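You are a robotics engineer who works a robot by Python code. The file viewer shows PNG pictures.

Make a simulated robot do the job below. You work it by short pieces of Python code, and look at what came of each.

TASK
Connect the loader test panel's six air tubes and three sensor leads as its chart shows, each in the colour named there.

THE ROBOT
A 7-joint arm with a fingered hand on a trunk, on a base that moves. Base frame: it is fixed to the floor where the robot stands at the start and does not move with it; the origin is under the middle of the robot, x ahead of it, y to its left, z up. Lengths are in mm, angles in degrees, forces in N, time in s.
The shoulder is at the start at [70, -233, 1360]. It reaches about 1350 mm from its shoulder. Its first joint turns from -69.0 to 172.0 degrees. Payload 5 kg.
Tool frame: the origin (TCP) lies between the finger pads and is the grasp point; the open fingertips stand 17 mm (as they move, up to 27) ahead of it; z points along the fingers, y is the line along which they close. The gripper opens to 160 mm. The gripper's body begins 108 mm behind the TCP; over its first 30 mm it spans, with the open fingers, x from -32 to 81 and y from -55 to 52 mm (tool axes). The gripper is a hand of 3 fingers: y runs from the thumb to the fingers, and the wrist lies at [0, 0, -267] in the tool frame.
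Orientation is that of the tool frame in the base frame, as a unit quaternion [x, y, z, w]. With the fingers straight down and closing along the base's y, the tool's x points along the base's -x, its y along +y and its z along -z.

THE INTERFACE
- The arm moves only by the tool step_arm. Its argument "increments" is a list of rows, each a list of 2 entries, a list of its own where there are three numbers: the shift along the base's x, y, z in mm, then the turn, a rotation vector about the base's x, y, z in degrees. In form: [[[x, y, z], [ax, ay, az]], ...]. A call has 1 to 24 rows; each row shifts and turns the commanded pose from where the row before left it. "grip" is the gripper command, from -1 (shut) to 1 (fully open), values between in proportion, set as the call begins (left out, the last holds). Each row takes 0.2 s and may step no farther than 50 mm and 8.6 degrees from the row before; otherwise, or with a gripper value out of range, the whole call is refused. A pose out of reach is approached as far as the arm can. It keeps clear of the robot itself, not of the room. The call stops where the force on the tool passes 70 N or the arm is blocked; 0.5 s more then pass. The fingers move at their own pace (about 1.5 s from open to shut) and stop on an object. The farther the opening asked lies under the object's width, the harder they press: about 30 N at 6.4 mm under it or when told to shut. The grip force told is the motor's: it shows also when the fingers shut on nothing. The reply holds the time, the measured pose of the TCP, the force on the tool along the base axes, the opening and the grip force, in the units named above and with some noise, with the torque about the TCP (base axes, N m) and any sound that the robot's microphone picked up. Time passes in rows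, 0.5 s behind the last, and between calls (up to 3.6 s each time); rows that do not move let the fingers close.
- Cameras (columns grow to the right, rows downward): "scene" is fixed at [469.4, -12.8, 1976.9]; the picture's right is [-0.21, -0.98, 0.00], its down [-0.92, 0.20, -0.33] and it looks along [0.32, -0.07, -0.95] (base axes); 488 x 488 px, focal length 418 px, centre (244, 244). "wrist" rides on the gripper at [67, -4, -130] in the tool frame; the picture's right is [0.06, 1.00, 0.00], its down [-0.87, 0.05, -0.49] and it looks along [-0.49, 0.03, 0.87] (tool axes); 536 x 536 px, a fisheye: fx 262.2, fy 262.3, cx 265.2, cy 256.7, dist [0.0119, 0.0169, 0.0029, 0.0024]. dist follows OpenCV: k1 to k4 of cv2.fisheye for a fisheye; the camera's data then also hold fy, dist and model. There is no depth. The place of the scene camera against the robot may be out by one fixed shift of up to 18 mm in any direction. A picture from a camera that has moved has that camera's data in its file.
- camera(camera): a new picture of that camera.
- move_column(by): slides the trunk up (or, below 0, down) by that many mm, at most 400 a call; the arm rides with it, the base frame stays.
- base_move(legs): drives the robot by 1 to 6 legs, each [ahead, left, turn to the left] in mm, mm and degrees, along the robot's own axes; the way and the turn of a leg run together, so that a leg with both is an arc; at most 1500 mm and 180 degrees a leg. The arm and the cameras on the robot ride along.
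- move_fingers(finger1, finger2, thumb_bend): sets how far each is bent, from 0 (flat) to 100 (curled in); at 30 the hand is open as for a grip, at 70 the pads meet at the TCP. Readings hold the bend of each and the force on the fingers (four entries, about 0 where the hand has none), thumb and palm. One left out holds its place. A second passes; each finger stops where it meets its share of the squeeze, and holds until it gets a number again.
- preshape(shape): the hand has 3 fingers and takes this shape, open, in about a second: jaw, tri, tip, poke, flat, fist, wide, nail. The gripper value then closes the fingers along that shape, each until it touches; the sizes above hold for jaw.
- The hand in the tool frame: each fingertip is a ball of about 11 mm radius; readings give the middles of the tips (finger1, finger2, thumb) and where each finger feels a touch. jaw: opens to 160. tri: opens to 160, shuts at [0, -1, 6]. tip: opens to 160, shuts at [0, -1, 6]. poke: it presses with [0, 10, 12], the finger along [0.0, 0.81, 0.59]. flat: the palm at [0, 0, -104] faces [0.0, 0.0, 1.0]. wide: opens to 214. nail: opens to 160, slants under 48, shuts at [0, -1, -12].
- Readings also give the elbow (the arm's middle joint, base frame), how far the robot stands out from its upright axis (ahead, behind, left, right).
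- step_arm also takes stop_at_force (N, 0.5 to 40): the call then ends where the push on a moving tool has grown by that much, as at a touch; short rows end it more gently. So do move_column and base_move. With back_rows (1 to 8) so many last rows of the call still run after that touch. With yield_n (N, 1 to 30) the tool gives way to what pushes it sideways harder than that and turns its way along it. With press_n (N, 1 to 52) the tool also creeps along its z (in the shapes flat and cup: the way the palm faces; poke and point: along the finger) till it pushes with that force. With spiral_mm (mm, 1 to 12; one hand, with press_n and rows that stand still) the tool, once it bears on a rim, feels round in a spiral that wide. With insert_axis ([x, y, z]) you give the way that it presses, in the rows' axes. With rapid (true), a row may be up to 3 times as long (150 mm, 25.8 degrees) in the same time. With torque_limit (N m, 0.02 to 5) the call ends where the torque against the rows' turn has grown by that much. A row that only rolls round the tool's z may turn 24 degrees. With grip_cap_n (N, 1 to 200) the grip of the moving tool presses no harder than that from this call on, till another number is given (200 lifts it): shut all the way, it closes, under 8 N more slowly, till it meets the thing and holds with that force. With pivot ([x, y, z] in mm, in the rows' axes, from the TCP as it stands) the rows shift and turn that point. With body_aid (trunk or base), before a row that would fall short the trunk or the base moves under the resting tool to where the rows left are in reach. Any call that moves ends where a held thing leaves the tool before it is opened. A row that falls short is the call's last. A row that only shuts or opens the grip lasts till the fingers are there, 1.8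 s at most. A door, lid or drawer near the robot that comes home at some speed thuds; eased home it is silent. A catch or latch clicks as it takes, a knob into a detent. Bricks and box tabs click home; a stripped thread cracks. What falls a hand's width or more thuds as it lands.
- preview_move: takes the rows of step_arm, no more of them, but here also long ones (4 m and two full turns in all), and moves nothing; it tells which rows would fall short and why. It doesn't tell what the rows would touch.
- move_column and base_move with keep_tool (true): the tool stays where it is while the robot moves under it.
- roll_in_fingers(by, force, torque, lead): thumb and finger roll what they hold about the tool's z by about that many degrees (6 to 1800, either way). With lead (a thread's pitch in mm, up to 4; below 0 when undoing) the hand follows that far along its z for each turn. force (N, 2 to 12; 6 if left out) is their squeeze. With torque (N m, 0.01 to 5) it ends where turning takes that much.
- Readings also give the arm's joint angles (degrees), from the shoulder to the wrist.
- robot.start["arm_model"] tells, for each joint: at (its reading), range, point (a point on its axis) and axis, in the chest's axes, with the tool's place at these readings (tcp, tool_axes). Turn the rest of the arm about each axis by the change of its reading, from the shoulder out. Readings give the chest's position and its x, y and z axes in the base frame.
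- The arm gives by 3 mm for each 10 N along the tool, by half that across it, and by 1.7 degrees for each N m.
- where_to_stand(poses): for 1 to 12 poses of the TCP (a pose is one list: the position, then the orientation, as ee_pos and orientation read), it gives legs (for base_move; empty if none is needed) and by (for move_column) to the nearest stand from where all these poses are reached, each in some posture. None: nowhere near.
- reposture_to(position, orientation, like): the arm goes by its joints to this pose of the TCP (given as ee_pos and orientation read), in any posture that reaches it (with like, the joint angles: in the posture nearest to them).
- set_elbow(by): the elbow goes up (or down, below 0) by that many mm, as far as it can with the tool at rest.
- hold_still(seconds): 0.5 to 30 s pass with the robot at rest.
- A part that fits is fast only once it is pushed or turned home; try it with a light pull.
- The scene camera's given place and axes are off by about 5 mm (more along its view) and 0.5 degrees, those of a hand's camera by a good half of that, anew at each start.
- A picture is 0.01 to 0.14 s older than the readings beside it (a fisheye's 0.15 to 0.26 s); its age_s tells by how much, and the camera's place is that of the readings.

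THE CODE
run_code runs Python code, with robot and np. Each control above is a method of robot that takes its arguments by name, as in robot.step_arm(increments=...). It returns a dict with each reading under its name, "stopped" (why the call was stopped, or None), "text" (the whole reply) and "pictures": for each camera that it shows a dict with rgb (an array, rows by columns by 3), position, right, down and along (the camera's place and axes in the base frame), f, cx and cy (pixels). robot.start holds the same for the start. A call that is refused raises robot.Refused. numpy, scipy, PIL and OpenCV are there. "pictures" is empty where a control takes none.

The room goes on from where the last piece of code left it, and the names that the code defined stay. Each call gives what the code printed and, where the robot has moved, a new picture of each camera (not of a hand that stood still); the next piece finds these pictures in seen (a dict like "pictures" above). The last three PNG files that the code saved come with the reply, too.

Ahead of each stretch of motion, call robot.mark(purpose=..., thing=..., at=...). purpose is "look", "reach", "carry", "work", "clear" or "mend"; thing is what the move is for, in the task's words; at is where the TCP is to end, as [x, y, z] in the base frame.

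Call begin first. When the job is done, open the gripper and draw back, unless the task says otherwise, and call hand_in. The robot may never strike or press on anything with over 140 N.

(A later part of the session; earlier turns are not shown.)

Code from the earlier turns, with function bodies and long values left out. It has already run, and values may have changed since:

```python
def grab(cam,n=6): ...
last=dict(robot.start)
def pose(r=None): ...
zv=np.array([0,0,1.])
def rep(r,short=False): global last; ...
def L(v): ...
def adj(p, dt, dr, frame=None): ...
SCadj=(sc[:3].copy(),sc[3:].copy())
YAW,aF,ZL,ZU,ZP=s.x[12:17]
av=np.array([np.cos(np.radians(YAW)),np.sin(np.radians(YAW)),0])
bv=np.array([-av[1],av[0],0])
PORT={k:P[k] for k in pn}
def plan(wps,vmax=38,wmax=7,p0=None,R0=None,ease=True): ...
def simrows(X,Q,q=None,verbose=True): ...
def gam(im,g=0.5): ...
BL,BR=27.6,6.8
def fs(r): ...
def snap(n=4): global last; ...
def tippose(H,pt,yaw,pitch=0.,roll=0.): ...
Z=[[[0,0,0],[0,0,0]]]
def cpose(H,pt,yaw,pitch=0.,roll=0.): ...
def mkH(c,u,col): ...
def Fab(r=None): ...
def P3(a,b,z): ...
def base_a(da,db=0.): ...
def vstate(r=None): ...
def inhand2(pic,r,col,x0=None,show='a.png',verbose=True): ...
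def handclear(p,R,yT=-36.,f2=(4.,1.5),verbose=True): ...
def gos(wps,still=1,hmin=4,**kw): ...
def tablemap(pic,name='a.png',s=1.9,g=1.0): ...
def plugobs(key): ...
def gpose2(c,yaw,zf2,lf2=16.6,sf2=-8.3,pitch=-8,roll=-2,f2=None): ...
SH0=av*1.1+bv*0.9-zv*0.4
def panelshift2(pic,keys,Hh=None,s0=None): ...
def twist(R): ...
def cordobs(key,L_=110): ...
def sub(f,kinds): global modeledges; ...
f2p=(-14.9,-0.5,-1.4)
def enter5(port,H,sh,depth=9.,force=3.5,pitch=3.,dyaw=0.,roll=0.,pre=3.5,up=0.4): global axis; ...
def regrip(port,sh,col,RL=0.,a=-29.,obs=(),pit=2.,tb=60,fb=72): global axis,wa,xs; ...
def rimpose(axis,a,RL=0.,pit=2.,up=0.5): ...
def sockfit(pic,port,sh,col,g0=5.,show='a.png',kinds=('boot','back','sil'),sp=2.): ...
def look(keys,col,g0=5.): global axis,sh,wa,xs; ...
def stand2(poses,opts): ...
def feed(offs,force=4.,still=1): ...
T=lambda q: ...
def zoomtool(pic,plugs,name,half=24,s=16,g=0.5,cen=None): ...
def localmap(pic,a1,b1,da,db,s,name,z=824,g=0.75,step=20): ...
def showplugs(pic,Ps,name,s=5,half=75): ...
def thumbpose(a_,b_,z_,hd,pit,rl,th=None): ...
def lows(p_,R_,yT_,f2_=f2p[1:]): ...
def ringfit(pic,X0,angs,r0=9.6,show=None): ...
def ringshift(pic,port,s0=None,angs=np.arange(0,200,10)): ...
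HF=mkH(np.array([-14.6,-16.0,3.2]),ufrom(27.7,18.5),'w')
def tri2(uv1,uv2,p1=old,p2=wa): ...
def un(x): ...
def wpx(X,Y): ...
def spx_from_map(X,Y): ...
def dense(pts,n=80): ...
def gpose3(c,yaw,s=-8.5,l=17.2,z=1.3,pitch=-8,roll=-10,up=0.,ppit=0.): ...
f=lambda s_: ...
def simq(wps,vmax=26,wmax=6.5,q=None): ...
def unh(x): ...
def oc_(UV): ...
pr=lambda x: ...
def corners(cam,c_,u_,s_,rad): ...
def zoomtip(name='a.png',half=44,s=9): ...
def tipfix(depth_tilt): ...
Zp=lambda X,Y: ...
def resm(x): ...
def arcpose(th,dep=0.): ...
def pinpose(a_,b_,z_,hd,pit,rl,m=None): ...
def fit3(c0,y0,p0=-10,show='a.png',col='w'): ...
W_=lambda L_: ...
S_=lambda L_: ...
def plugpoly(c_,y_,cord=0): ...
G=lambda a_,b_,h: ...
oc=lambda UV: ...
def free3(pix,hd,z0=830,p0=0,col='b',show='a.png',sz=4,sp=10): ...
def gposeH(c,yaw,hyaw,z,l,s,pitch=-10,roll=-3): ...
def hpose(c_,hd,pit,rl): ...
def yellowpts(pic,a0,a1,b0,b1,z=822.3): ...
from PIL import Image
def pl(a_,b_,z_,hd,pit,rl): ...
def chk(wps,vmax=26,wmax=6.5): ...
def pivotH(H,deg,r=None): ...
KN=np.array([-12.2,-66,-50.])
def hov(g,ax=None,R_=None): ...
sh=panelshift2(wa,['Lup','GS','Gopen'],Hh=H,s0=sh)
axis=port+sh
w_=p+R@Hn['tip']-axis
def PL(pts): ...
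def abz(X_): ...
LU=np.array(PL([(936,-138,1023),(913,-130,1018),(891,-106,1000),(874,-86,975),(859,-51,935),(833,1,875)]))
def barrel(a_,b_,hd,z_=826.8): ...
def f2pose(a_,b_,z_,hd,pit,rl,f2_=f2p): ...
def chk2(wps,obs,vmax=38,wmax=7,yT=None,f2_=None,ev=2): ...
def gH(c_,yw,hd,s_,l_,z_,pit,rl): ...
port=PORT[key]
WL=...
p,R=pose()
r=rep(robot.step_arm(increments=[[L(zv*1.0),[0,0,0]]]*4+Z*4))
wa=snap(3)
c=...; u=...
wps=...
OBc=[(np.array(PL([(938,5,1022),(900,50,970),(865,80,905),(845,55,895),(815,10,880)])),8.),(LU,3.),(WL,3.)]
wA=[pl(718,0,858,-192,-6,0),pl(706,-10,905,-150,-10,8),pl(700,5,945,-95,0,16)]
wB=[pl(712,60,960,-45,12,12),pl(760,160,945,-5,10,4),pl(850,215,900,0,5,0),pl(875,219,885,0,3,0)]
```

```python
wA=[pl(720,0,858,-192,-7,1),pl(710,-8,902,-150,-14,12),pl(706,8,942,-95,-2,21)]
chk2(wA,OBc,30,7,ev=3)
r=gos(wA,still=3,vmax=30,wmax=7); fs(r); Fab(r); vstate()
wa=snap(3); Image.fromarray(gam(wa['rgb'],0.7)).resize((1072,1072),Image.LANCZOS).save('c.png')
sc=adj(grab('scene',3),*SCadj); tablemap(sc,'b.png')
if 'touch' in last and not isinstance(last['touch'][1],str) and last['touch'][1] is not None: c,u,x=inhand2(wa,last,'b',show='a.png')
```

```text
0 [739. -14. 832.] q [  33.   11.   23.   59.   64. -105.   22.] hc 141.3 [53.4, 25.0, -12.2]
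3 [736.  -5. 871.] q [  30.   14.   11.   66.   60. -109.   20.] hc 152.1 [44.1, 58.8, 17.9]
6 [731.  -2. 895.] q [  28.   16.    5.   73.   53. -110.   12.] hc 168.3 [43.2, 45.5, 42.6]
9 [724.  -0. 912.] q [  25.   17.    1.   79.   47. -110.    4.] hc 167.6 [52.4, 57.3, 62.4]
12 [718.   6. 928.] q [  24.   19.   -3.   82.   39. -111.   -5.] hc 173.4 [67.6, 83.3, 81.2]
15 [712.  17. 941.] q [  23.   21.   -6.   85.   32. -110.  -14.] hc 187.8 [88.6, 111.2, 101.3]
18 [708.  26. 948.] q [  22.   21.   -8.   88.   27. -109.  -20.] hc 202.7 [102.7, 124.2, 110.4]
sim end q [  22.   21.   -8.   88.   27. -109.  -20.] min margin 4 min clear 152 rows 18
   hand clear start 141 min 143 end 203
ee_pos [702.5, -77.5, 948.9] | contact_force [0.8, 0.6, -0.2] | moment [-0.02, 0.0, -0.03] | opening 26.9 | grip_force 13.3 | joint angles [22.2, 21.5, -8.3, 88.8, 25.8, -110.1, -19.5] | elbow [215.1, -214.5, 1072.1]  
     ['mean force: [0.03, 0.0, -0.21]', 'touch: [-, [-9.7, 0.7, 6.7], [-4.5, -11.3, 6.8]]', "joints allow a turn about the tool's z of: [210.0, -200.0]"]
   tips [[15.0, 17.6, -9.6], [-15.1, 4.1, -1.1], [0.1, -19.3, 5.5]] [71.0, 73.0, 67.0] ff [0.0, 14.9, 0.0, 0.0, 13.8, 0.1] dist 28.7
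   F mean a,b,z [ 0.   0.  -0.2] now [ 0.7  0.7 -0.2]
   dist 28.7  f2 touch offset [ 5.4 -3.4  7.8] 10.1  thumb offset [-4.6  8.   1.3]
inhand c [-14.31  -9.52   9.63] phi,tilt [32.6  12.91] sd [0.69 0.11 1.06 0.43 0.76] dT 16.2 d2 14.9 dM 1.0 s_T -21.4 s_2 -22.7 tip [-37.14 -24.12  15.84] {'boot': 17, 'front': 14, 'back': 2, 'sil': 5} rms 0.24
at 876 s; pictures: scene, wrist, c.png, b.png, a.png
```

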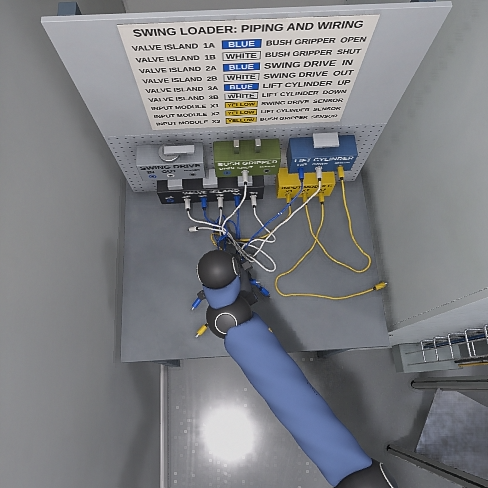

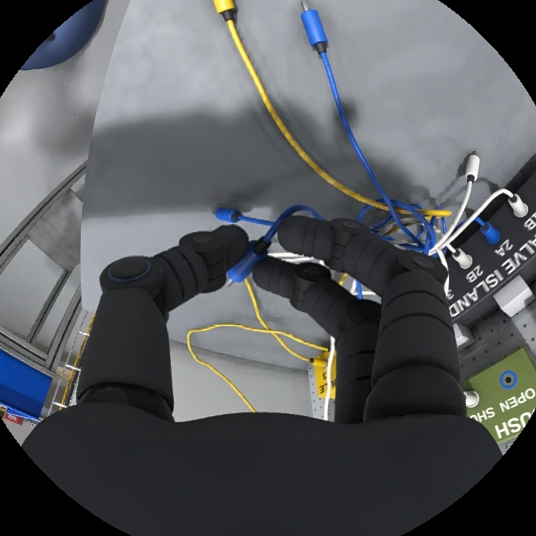

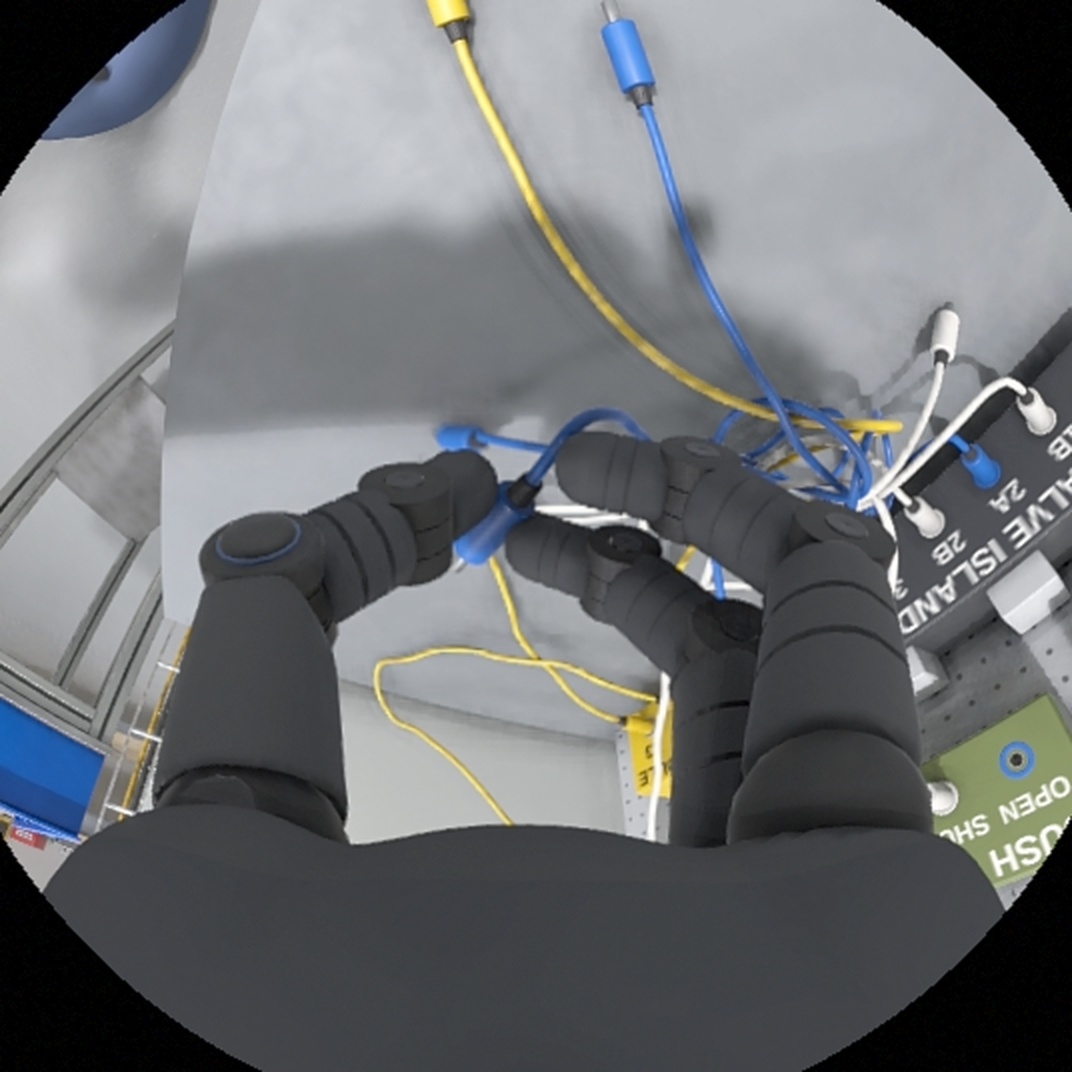

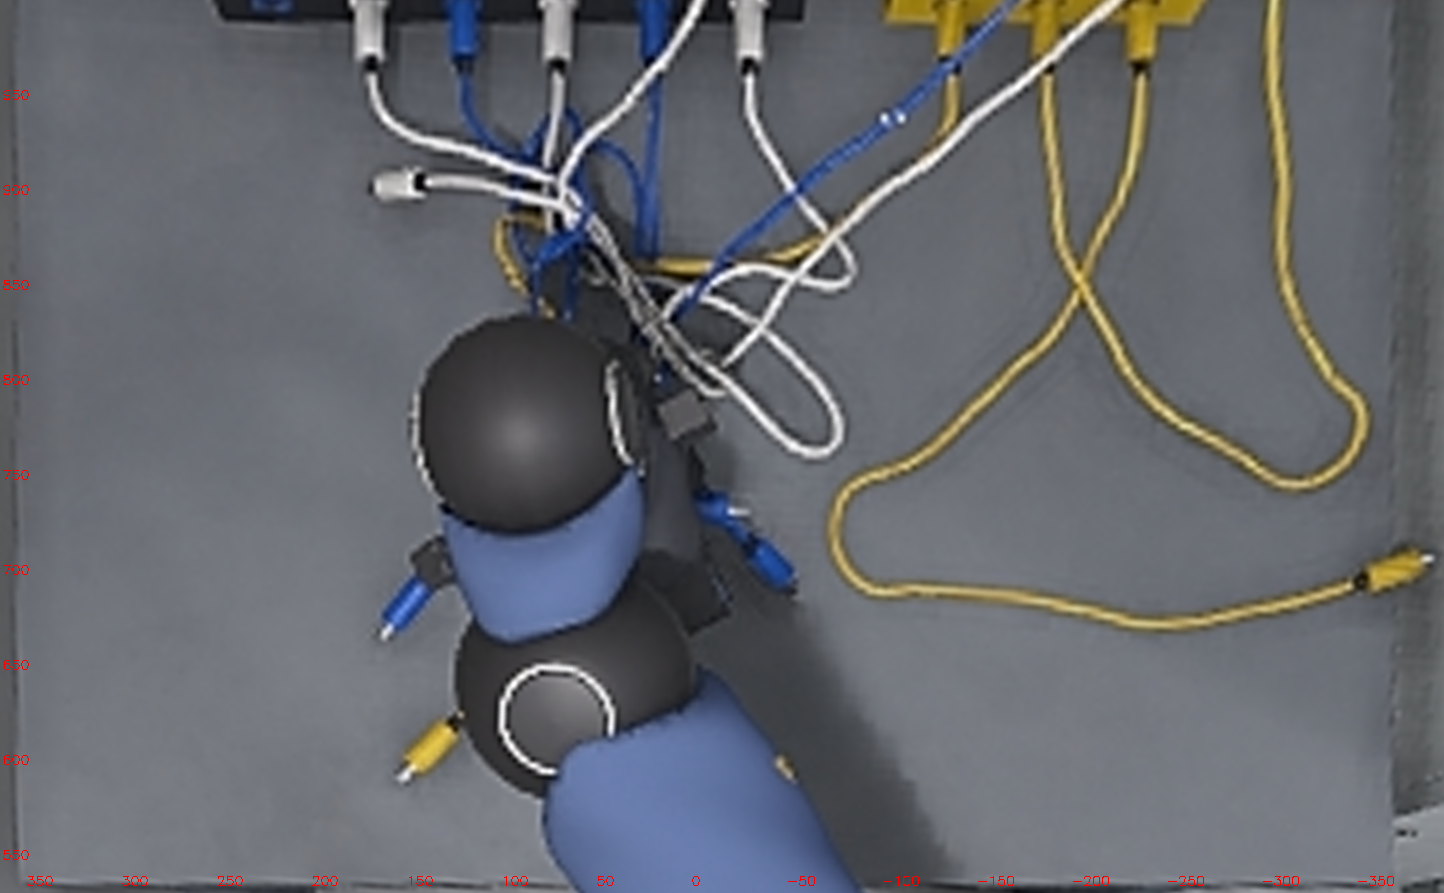

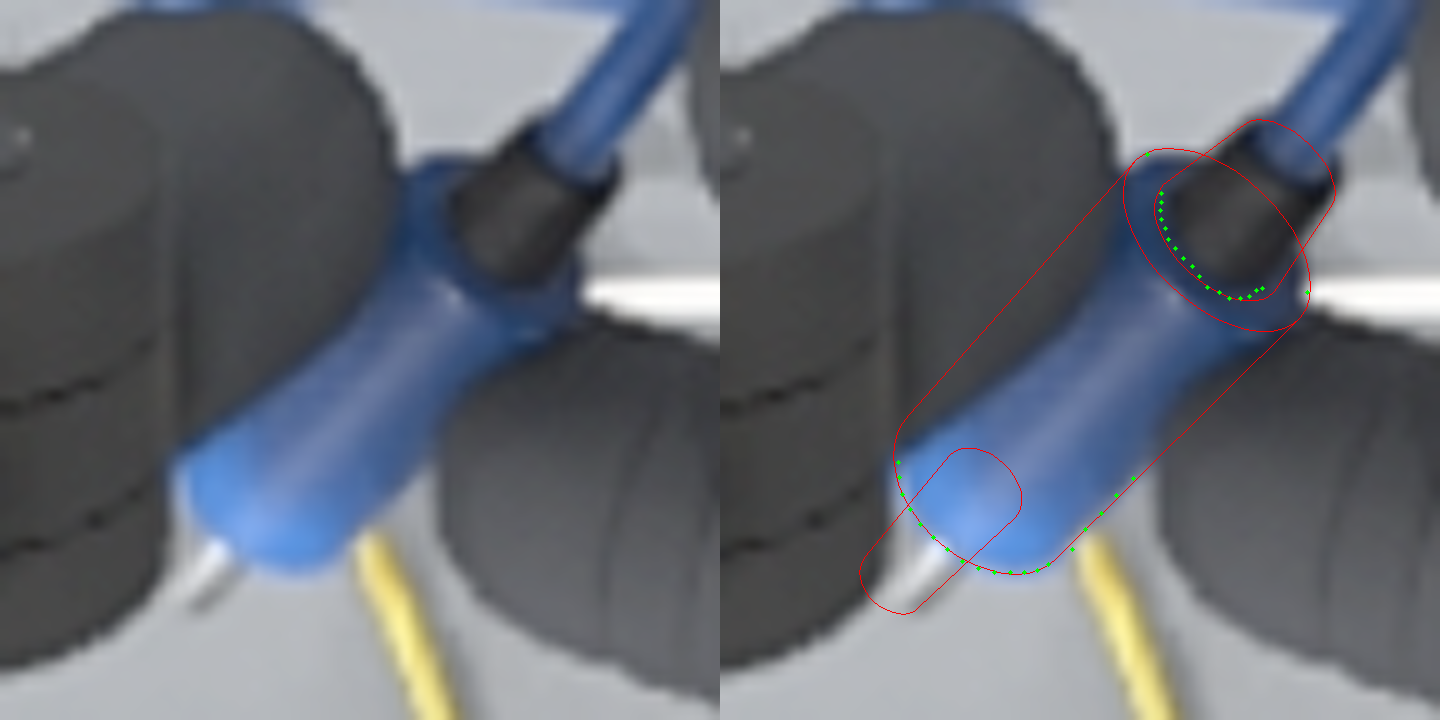

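```python
H=mkH(c,u,'b')
wB=[pl(716,55,958,-48,12,14),pl(745,130,950,-8,12,4),pl(785,185,930,0,8,0)]
chk2(wB,OBc,30,7,ev=3)
r=gos(wB,still=3,vmax=26,wmax=7); fs(r); Fab(r); vstate()
wa=snap(3); Image.fromarray(gam(wa['rgb'],0.7)).resize((1072,1072),Image.LANCZOS).save('c.png')
sc=adj(grab('scene',3),*SCadj); tablemap(sc,'b.png')
if 'touch' in last and not isinstance(last['touch'][1],str) and last['touch'][1] is not None: c,u,x=inhand2(wa,last,'b',show='a.png')
```

```text
0 [707.  27. 947.] q [  22.   21.   -8.   88.   26. -109.  -20.] hc 203.2 [103.0, 124.6, 110.8]
3 [706.  38. 954.] q [  22.   22.  -10.   89.   19. -108.  -28.] hc 211.9 [109.2, 132.6, 118.3]
6 [704.  56. 959.] q [  22.   23.  -13.   91.   12. -106.  -38.] hc 185.3 [115.8, 139.8, 127.0]
9 [704.  79. 959.] q [  21.   23.  -14.   93.    5. -103.  -49.] hc 165.7 [123.4, 148.4, 133.6]
12 [715. 110. 955.] q [ 22.  20. -12.  91.  -4. -99. -62.] hc 148.2 [119.1, 148.0, 137.3]
15 [743. 159. 943.] q [ 26.  17. -12.  84. -10. -96. -73.] hc 107.2 [111.6, 160.7, 154.2]
17 [766. 186. 933.] q [ 30.  16. -13.  77. -12. -94. -75.] hc 78.6 [109.6, 171.7, 169.0]
sim end q [ 30.  16. -13.  77. -12. -94. -75.] min margin 6 min clear 74 rows 18
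   hand clear start 203 min 79 end 79
ee_pos [784.3, 72.7, 934.0] | contact_force [-0.6, 0.1, -0.1] | moment [-0.04, -0.03, 0.03] | opening 31.9 | grip_force 11.5 | joint angles [30.0, 15.8, -12.6, 78.3, -14.3, -94.7, -73.0] | elbow [260.0, -137.7, 1091.9]  
     ['mean force: [-0.32, -0.47, -0.14]', 'touch: [-, [-10.3, -6.0, 4.7], [-4.0, -17.4, 2.6]]', "joints allow a turn about the tool's z of: [330.0, -160.0]"]
   tips [[15.0, 17.6, -9.6], [-14.9, 0.2, -4.1], [-0.1, -26.0, 4.8]] [71.0, 76.0, 63.0] ff [0.1, 11.8, 0.0, 0.1, 11.0, 0.0] dist 31.4
   F mean a,b,z [-0.2 -0.5 -0.1] now [-0.6  0.  -0.1]
   dist 31.4  f2 touch offset [ 4.6 -6.2  8.8] 11.7  thumb offset [-3.9  8.6 -2.2]
inhand c [-14.56 -15.41   3.09] phi,tilt [25.17 -8.03] sd [0.8  0.16 1.11 0.5  1.54] dT 15.7 d2 16.4 dM 0.6 s_T -22.5 s_2 -19.1 tip [-39.47 -27.12  -0.8 ] {'boot': 14, 'front': 16, 'back': 0, 'sil': 6} rms 0.20
at 885 s; pictures: scene, wrist, c.png, b.png, a.png
```

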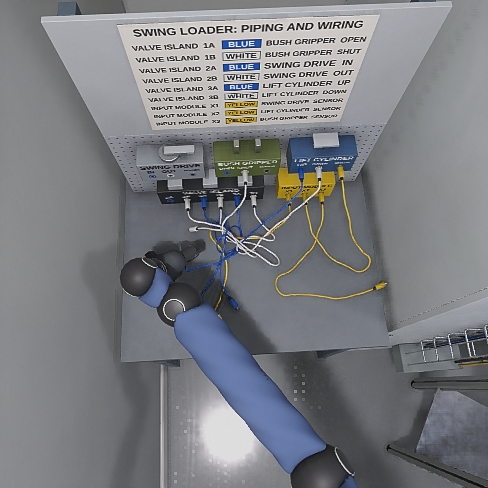

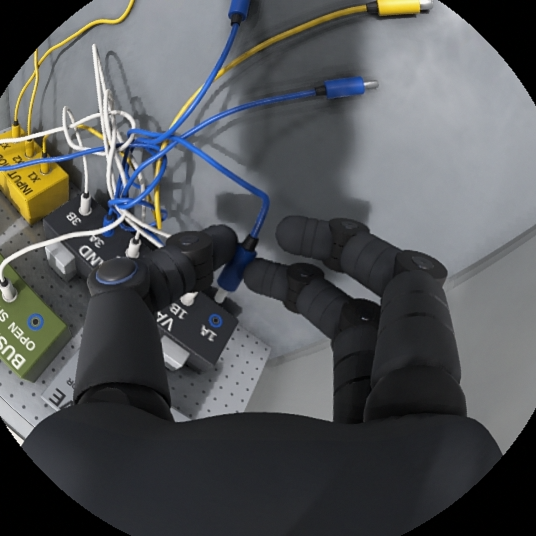

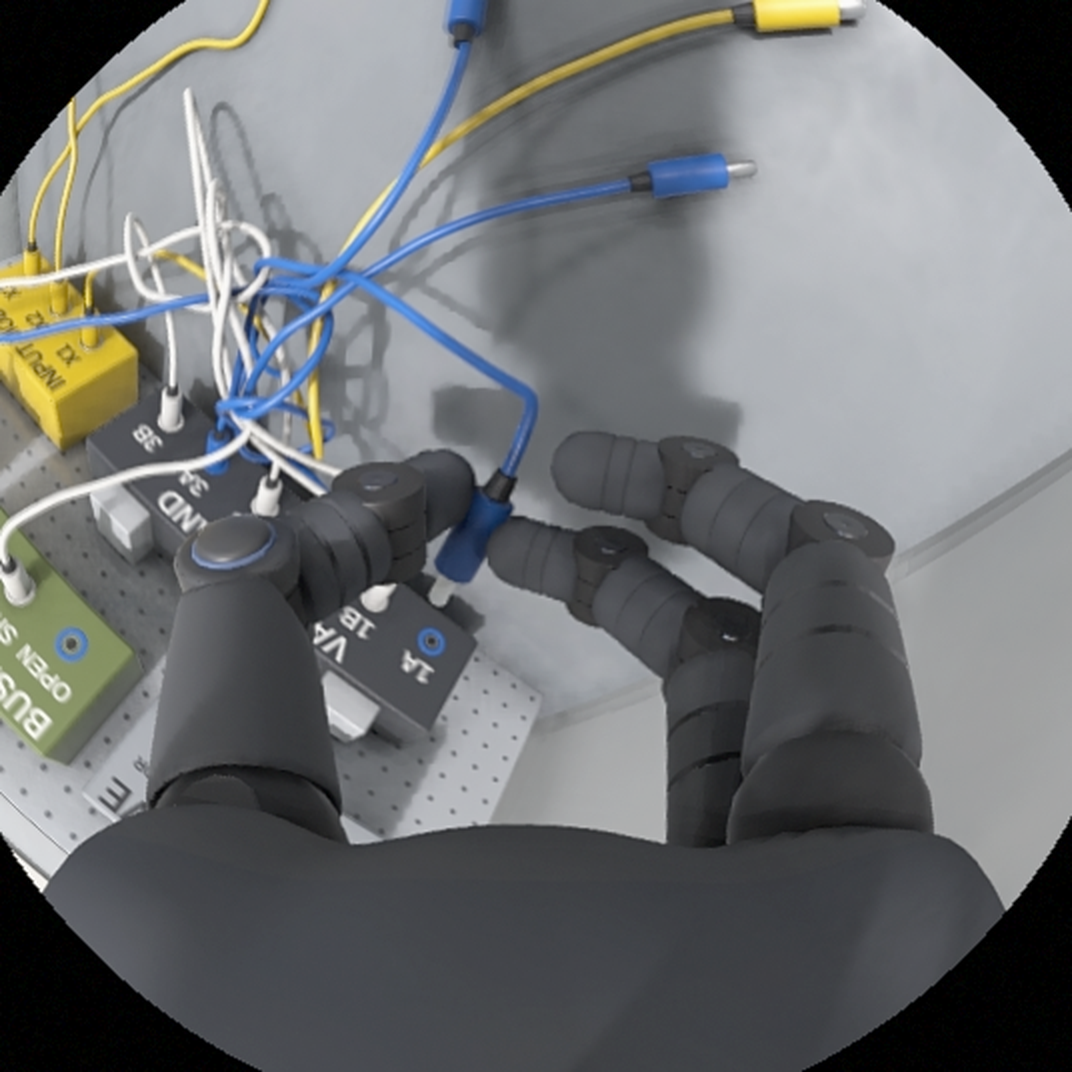

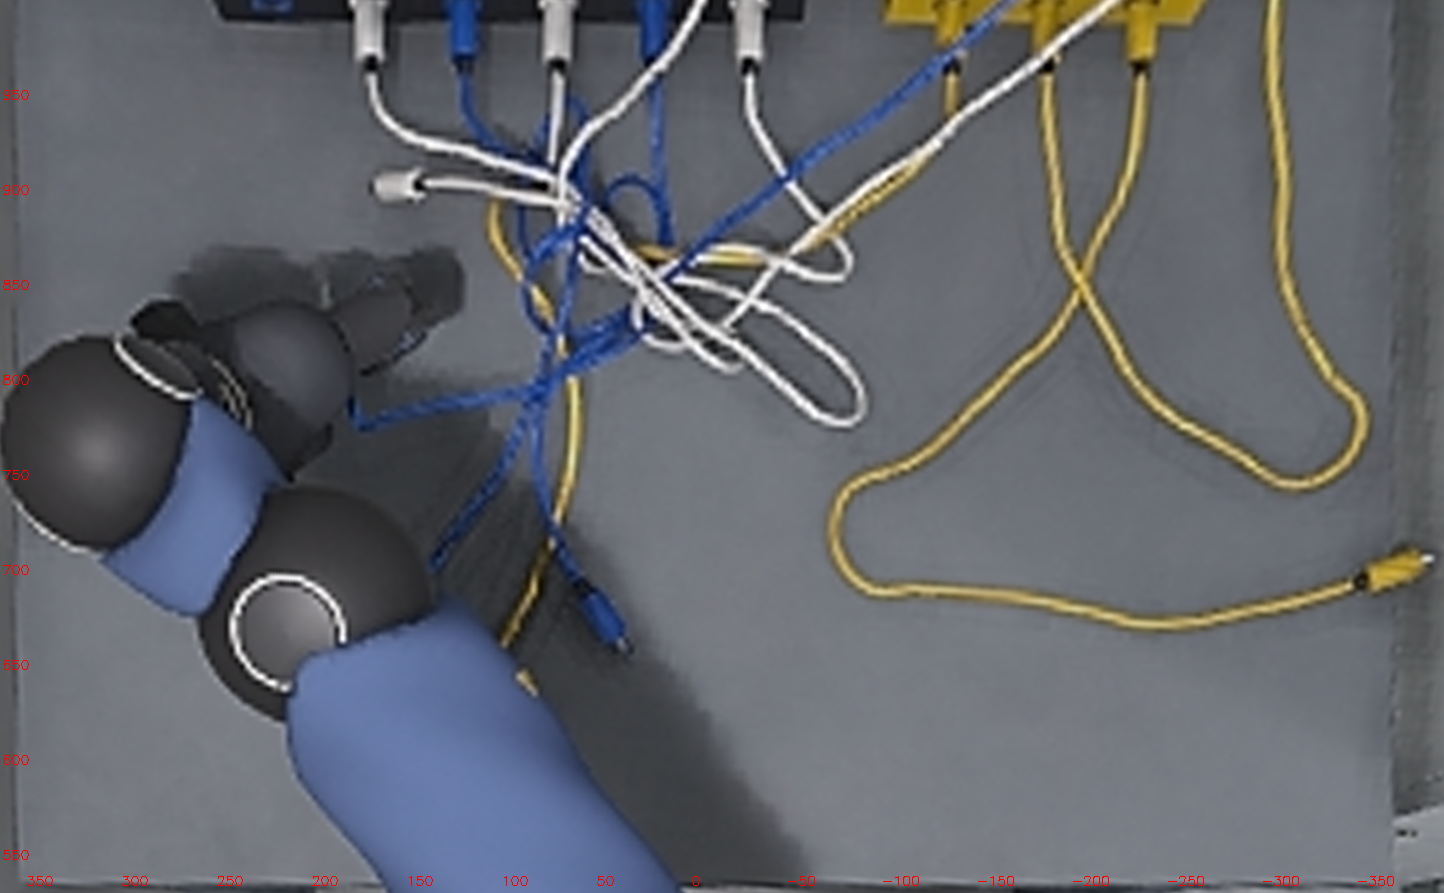

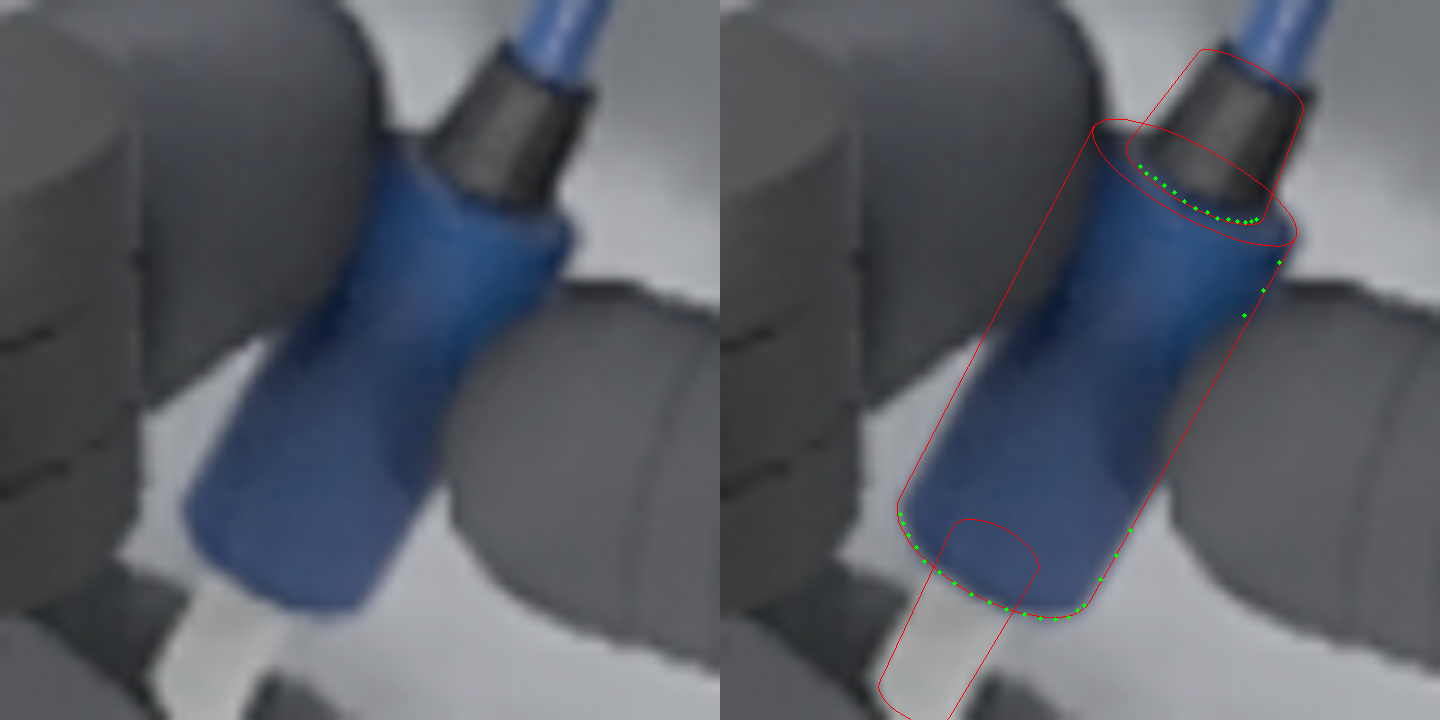

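```python
H=mkH(c,u,'b'); 
for d_ in (0,10,14,18,22):
    H2=pivotH(H,d_); u2=H2['u']; R_=tippose(H2,port,YAW,0,0)[1]; pp_=port+av*3-R_@H['tip']
    ph_=tippose(H2,port+av*8,YAW,0,0)[0]
    print(d_,'phi %.1f tilt %.1f'%(np.degrees(np.arctan2(-u2[1],-u2[0])),np.degrees(np.arcsin(u2[2]))),'knuckle gap at 3 mm %.1f'%(-(pp_+R_@KN-port)@av)); handclear(pp_,R_,-26,(0.2,-4.1)); handclear(ph_,R_,-26,(0.2,-4.1))
stand2({'1A':cpose(HF,port-av*(BL/2-3),YAW),'b1':gpose2(P3(675,50,827),YAW-150,4.2,f2=f2p),'Gopen':tippose(HF,PORT['Gopen']+av*14,YAW,0,-34)},[(0,0,0),(25,0,0),(50,0,0)])
```

```text
0 phi 25.2 tilt -8.0 knuckle gap at 3 mm -1.8
   hand clear {'f1': 52.5, 'f2': 20.0, 'th': -4.3, 'body': -26.2}
   hand clear {'f1': 47.5, 'f2': 15.0, 'th': -9.3, 'body': -30.4}
10 phi 22.5 tilt 1.6 knuckle gap at 3 mm 8.7
   hand clear {'f1': 53.8, 'f2': 20.1, 'th': 5.8, 'body': -5.6}
   hand clear {'f1': 49.4, 'f2': 15.7, 'th': 1.4, 'body': -6.4}
14 phi 21.4 tilt 5.4 knuckle gap at 3 mm 12.8
   hand clear {'f1': 53.8, 'f2': 19.9, 'th': 9.7, 'body': 0.5}
   hand clear {'f1': 49.9, 'f2': 15.9, 'th': 5.7, 'body': -2.7}
18 phi 20.3 tilt 9.3 knuckle gap at 3 mm 16.9
   hand clear {'f1': 53.5, 'f2': 19.5, 'th': 13.4, 'body': 8.7}
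   hand clear {'f1': 50.2, 'f2': 16.2, 'th': 10.1, 'body': 5.6}
22 phi 19.2 tilt 13.1 knuckle gap at 3 mm 20.8
   hand clear {'f1': 52.8, 'f2': 18.7, 'th': 17.0, 'body': 17.3}
   hand clear {'f1': 50.3, 'f2': 16.2, 'th': 14.5, 'body': 14.9}
(0, 0, 0)
     1A None
     b1 [31, 6, 26, 63, -1, -109, 36] 6 143
     Gopen [57, 22, -44, 38, -13, -95, -76] 20 52
(25, 0, 0)
     1A [62, 12, -37, 15, -32, -59, -48] 13 29
     b1 [29, 4, 26, 68, -1, -111, 36] 4 143
     Gopen [58, 14, -48, 27, 63, -90, -145] 21 51
(50, 0, 0)
     1A [48, 10, -17, 37, 6, -75, -89] 33 29
     b1 [26, 3, 26, 72, 0, -113, 36] 2 143
     Gopen [59, 21, -35, 36, -67, -100, -27] 15 47
at 885 s; pictures: none, as the robot has not moved
```

```python
r=base_a(50); fs(r); Fab(r); vstate()
H2=pivotH(H,20); R2=tippose(H2,port,YAW,0,0)[1]
OBn=list(plugobs('1B'))+[cordobs('1B',60)]
wps=[(hov(70,port+SH0,R2)[0]+zv*18+bv*4,R2),hov(24,port+SH0,R2)]
chk2(wps,OBn,22,6,ev=2)
r=gos(wps,still=3,vmax=22,wmax=6); fs(r); Fab(r); vstate()
wa=snap(4); Image.fromarray(gam(wa['rgb'],0.7)).resize((1072,1072),Image.LANCZOS).save('c.png')
c,u,x=inhand2(wa,last,'b',x0=[-14.6,-15.4,3.1,25,-8],show='a.png')
sh=panelshift2(wa,['1A','Sin','Sout','SS'],s0=SH0); axis=port+sh
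H=mkH(c,u,'b'); zoomtip('b.png')
p,R=pose(); w_=p+R@H['tip']-axis; print('tip rel',np.round([w_@av,w_@bv,w_[2]],1),'dir',np.round([(R@u)@bv,(R@u)[2]],2))
```

```text
ee_pos [835.3, 63.4, 931.3] | contact_force [0.1, -0.3, -0.3] | moment [-0.01, 0.0, 0.01] | opening 31.9 | grip_force 11.2 | joint angles [30.0, 15.8, -12.6, 78.1, -14.3, -94.6, -73.1] | elbow [311.3, -143.8, 1089.7]  
     ['touch: [-, [-10.1, -5.9, 4.3], [-4.8, -17.1, 3.1]]']
   base [-175.8, 67.9, 22.3] took 2.3
   tips [[15.0, 17.6, -9.6], [-14.9, 0.2, -4.1], [-0.1, -26.0, 4.8]] [71.0, 76.0, 63.0] ff [0.0, 11.7, 0.1, 0.1, 10.9, 0.0] dist 31.4
   F mean a,b,z [ 0.1 -0.3 -0.3] now [ 0.1 -0.3 -0.3]
   dist 31.4  f2 touch offset [ 4.8 -6.1  8.4] 11.4  thumb offset [-4.7  8.9 -1.7]
0 [817. 185. 931.] q [ 30.  16. -12.  77. -14. -94. -73.] hc 81.7 [112.1, 105.4, 84.2]
2 [826. 208. 912.] q [ 34.  14. -14.  70. -12. -94. -71.] hc 51.5 [97.6, 90.3, 65.4]
4 [845. 228. 890.] q [ 39.  12. -16.  59. -10. -92. -68.] hc 23.4 [80.9, 73.7, 46.9]
6 [870. 234. 873.] q [ 44.  11. -16.  48.  -8. -89. -68.] hc 12.8 [61.3, 55.0, 32.6]
8 [900. 231. 863.] q [ 48.  10. -17.  39.  -8. -84. -68.] hc 15.9 [33.5, 28.5, 20.3]
9 [906. 229. 861.] q [ 49.  10. -17.  37.  -8. -83. -69.] hc 17.7 [27.1, 22.6, 17.7]
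sim end q [ 49.  10. -17.  37.  -8. -83. -69.] min margin 21 min clear 8 rows 9
   hand clear start 82 min 13 end 18
Traceback (most recent call last):
  File "code552", line 6, in <module>
    r=gos(wps,still=3,vmax=22,wmax=6); fs(r); Fab(r); vstate()
  File "code148", line 18, in gos
    if mc<15 or min(hc[1:])<min(hmin,hc[0]-0.5): raise RuntimeError('clearance')
                                                 ^^^^^^^^^^^^^^^^^^^^^^^^^^^^^^^
RuntimeError: clearance
at 887 s; pictures: scene, wrist
```

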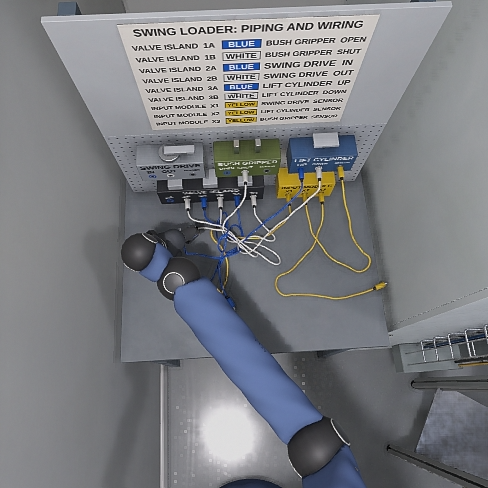

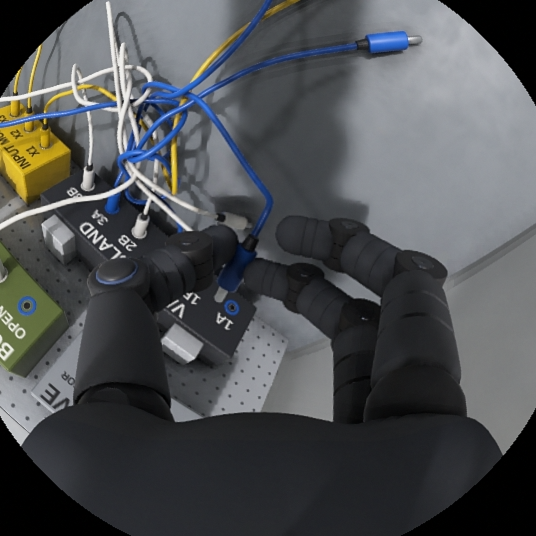

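```python
for RL in (5,9):
    R2=tippose(H2,port,YAW,0,RL)[1]
    wps=[(hov(75,port+SH0,R2)[0]+zv*20-bv*6,R2),hov(24,port+SH0,R2),hov(-3,port+SH0,R2)]
    rows,X,Q=plan(wps,22,6); simrows(X,Q); chk2(wps,OBn,22,6,ev=4); print(lows(*wps[-1],-26.,(0.2,-4.1)))
```

```text
sim end q [ 52.  10. -13.  32.  -8. -77. -71.] min margin 21 min clear 33 rows 10
0 [817. 185. 931.] q [ 30.  16. -12.  77. -14. -94. -73.] hc 81.7 [112.1, 105.4, 84.2]
4 [848. 222. 887.] q [ 38.  11. -10.  60. -10. -91. -70.] hc 45.9 [76.9, 69.4, 39.7]
8 [913. 231. 862.] q [ 48.  10. -12.  39.  -9. -81. -70.] hc 30.6 [21.0, 17.8, 16.6]
10 [933. 230. 862.] q [ 52.  10. -13.  32.  -8. -77. -71.] hc 10.4 [11.3, 13.2, 15.1]
{'f1': 36.0, 'f2': 36.6, 'th': 31.0}
sim end q [ 50.  10.  -8.  35.  -9. -77. -73.] min margin 21 min clear 33 rows 10
0 [817. 185. 931.] q [ 30.  16. -12.  77. -14. -94. -73.] hc 81.7 [112.1, 105.4, 84.2]
4 [848. 223. 888.] q [ 36.  10.  -7.  62. -10. -90. -71.] hc 60.7 [77.2, 69.7, 39.9]
8 [913. 232. 862.] q [ 46.  10.  -7.  42.  -9. -80. -72.] hc 30.6 [19.3, 15.8, 15.4]
10 [933. 231. 862.] q [ 50.  10.  -8.  35.  -9. -77. -73.] hc 10.4 [9.1, 11.1, 13.2]
{'f1': 37.5, 'f2': 37.1, 'th': 29.5}
at 887 s; pictures: none, as the robot has not moved
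```

```python
RL=5; R2=tippose(H2,port,YAW,0,RL)[1]
wps=[(hov(75,port+SH0,R2)[0]+zv*20-bv*6,R2),hov(22,port+SH0,R2)]
r=gos(wps,still=3,vmax=22,wmax=6); fs(r); Fab(r); vstate()
wa=snap(4); Image.fromarray(gam(wa['rgb'],0.7)).resize((1072,1072),Image.LANCZOS).save('c.png')
c,u,x=inhand2(wa,last,'b',x0=[-14.6,-15.4,3.1,25,-8],show='a.png')
sh=panelshift2(wa,['1A','Sin','Sout','SS'],s0=SH0); axis=port+sh
H=mkH(c,u,'b'); zoomtip('b.png')
p,R=pose(); w_=p+R@H['tip']-axis; print('tip rel',np.round([w_@av,w_@bv,w_[2]],1),'dir',np.round([(R@u)@bv,(R@u)[2]],2))
```

```text
sim end q [ 47.  10. -12.  41.  -9. -82. -70.] min margin 21 min clear 34 rows 8
   hand clear start 82 min 35 end 35
ee_pos [929.7, 94.3, 862.1] | contact_force [-1.5, -1.5, 0.1] | moment [-0.06, 0.01, 0.02] | opening 31.8 | grip_force 10.6 | joint angles [46.3, 10.5, -12.1, 42.5, -9.5, -82.7, -69.3] | elbow [405.4, -50.6, 1189.6]  
     ['mean force: [-0.55, -0.7, 0.14]', 'touch: [-, [-9.9, -6.3, 2.6], [-4.1, -17.0, 3.2]]', "joints allow a turn about the tool's z of: [320.0, -160.0]"]
   tips [[15.0, 17.6, -9.6], [-14.9, 0.2, -4.1], [-0.1, -26.0, 4.8]] [71.0, 76.0, 63.0] ff [0.0, 10.6, 0.0, 0.1, 10.4, 0.0] dist 31.4
   F mean a,b,z [-0.4 -0.8  0.1] now [-1.3 -1.7  0.1]
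   dist 31.4  f2 touch offset [ 5.  -6.5  6.7] 10.6  thumb offset [-4.   9.  -1.6]
inhand c [-14.59 -15.1    3.06] phi,tilt [24.76 -7.78] sd [0.69 0.13 0.96 0.45 1.34] dT 16.0 d2 16.1 dM 1.3 s_T -22.6 s_2 -18.9 tip [-39.61 -26.64  -0.71] {'boot': 16, 'front': 17, 'back': 2, 'sil': 8} rms 0.24
      1A [ 0.3 -1.4] cost 0.07 vis 1.00
   panel shift a,b,z [ 0.5  1.2 -1.3] cost 0.7
tip rel [-23.5   1.    0.5] dir [-0.02  0.34]
at 889 s; pictures: scene, wrist, c.png, a.png, b.png
```

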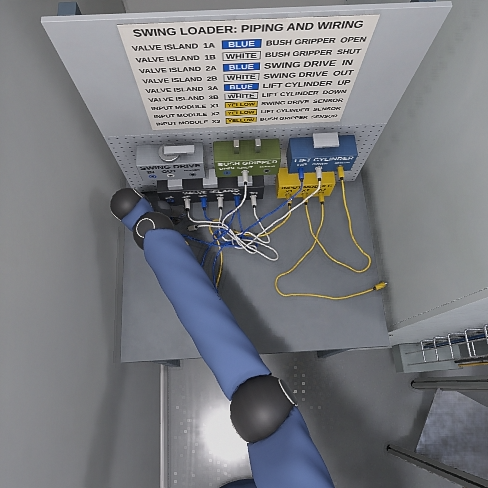

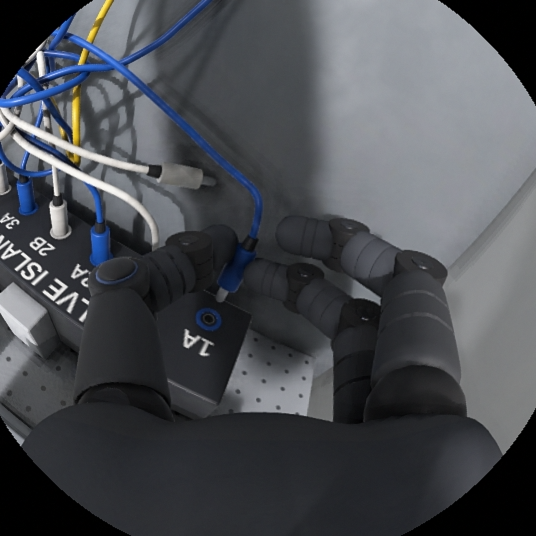

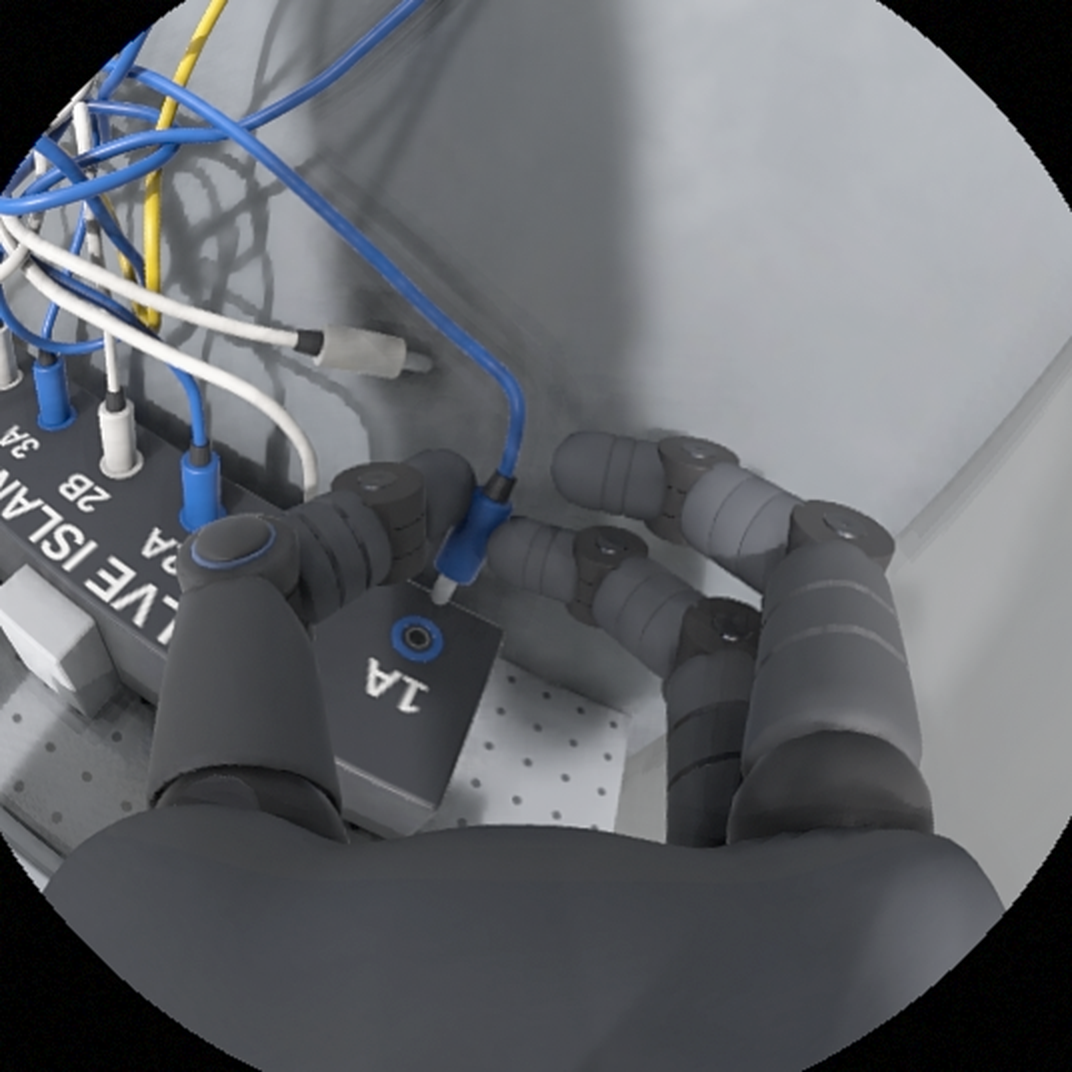

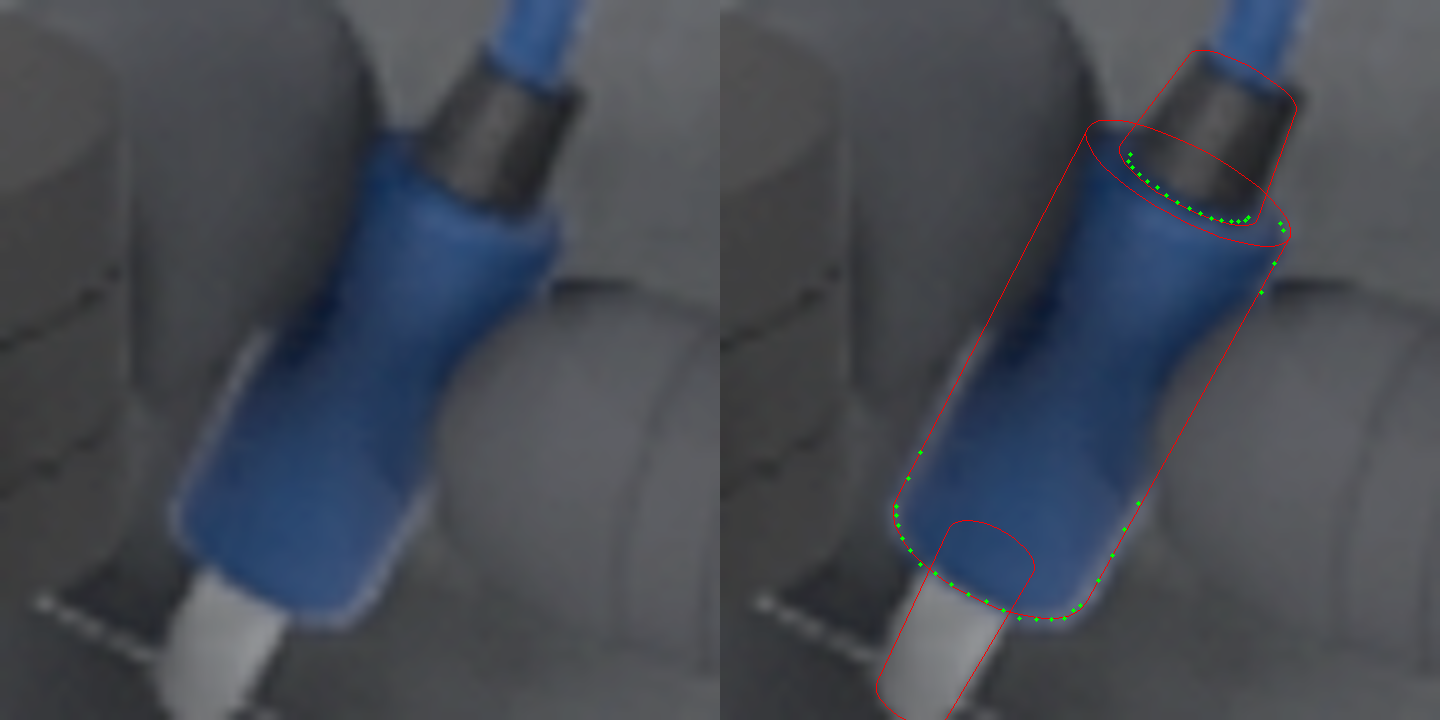

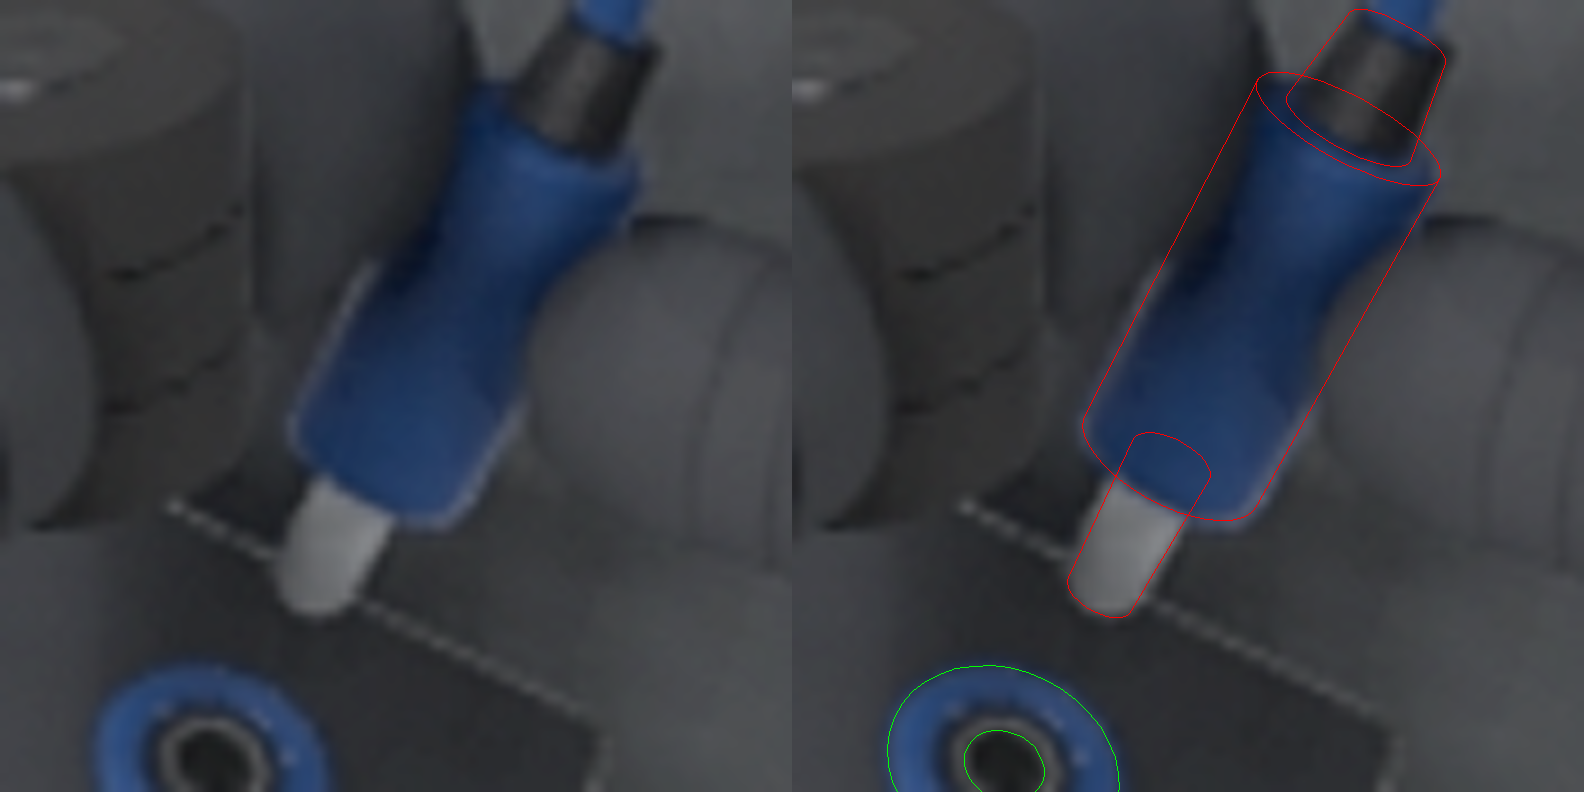

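```python
robot.mark(purpose='work',thing='push blue tube into VALVE ISLAND 1A',at=L(pose()[0]+av*36+zv*11))
p,R=pose(); pg,Rg=hov(3.5,axis,R)
r=gos([(pg,Rg)],still=3,vmax=6,wmax=2,stop_at_force=3); fs(r); Fab(r); vstate()
wa=snap(5)
c,u,x=inhand2(wa,last,'b',x0=[-14.6,-15.1,3.1,25,-8],show='a.png')
sh=panelshift2(wa,['1A'],Hh=H,s0=sh); axis=port+sh
H=mkH(c,u,'b'); zoomtip('b.png',half=50,s=8)
p,R=pose(); w_=p+R@H['tip']-axis; print('tip rel',np.round([w_@av,w_@bv,w_[2]],1),'dir',np.round([(R@u)@bv,(R@u)[2]],2))
```

```text
sim end q [ 50.  10. -13.  34.  -9. -78. -70.] min margin 32 min clear 33 rows 6
   hand clear start 38 min 18 end 18
ee_pos [949.8, 91.0, 861.4] | contact_force [-0.8, 0.3, -0.7] | moment [-0.04, -0.01, 0.02] | opening 31.8 | grip_force 10.7 | joint angles [49.7, 10.4, -12.7, 36.1, -9.3, -79.6, -69.9] | elbow [422.1, -42.0, 1217.8]  
     ['mean force: [-0.48, -0.68, 0.15]', 'touch: [-, [-10.0, -5.6, 4.8], [-3.8, -17.2, 3.0]]', "joints allow a turn about the tool's z of: [300.0, -140.0]"]
   tips [[15.0, 17.6, -9.6], [-14.9, 0.2, -4.1], [-0.1, -26.0, 4.8]] [71.0, 76.0, 63.0] ff [0.0, 10.8, 0.0, 0.0, 10.5, 0.0] dist 31.4
   F mean a,b,z [-0.4 -0.7  0.2] now [-0.8  0.2 -0.7]
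   dist 31.4  f2 touch offset [ 4.9 -5.8  8.9] 11.7  thumb offset [-3.7  8.8 -1.8]
inhand c [-14.72 -15.42   3.33] phi,tilt [26.14 -9.22] sd [0.98 0.16 1.35 0.59 1.94] dT 15.9 d2 16.4 dM 0.9 s_T -22.4 s_2 -19.2 tip [-39.35 -27.51  -1.13] {'boot': 16, 'front': 13, 'back': 2, 'sil': 9} rms 0.33
      1A [0.  1.1] cost 0.31 vis 0.41
   panel shift a,b,z [ 0.9  1.2 -0.8] cost 0.3
tip rel [-3.6 -0.6  1.4] dir [-0.04  0.36]
at 891 s; pictures: scene, wrist, a.png, b.png
```

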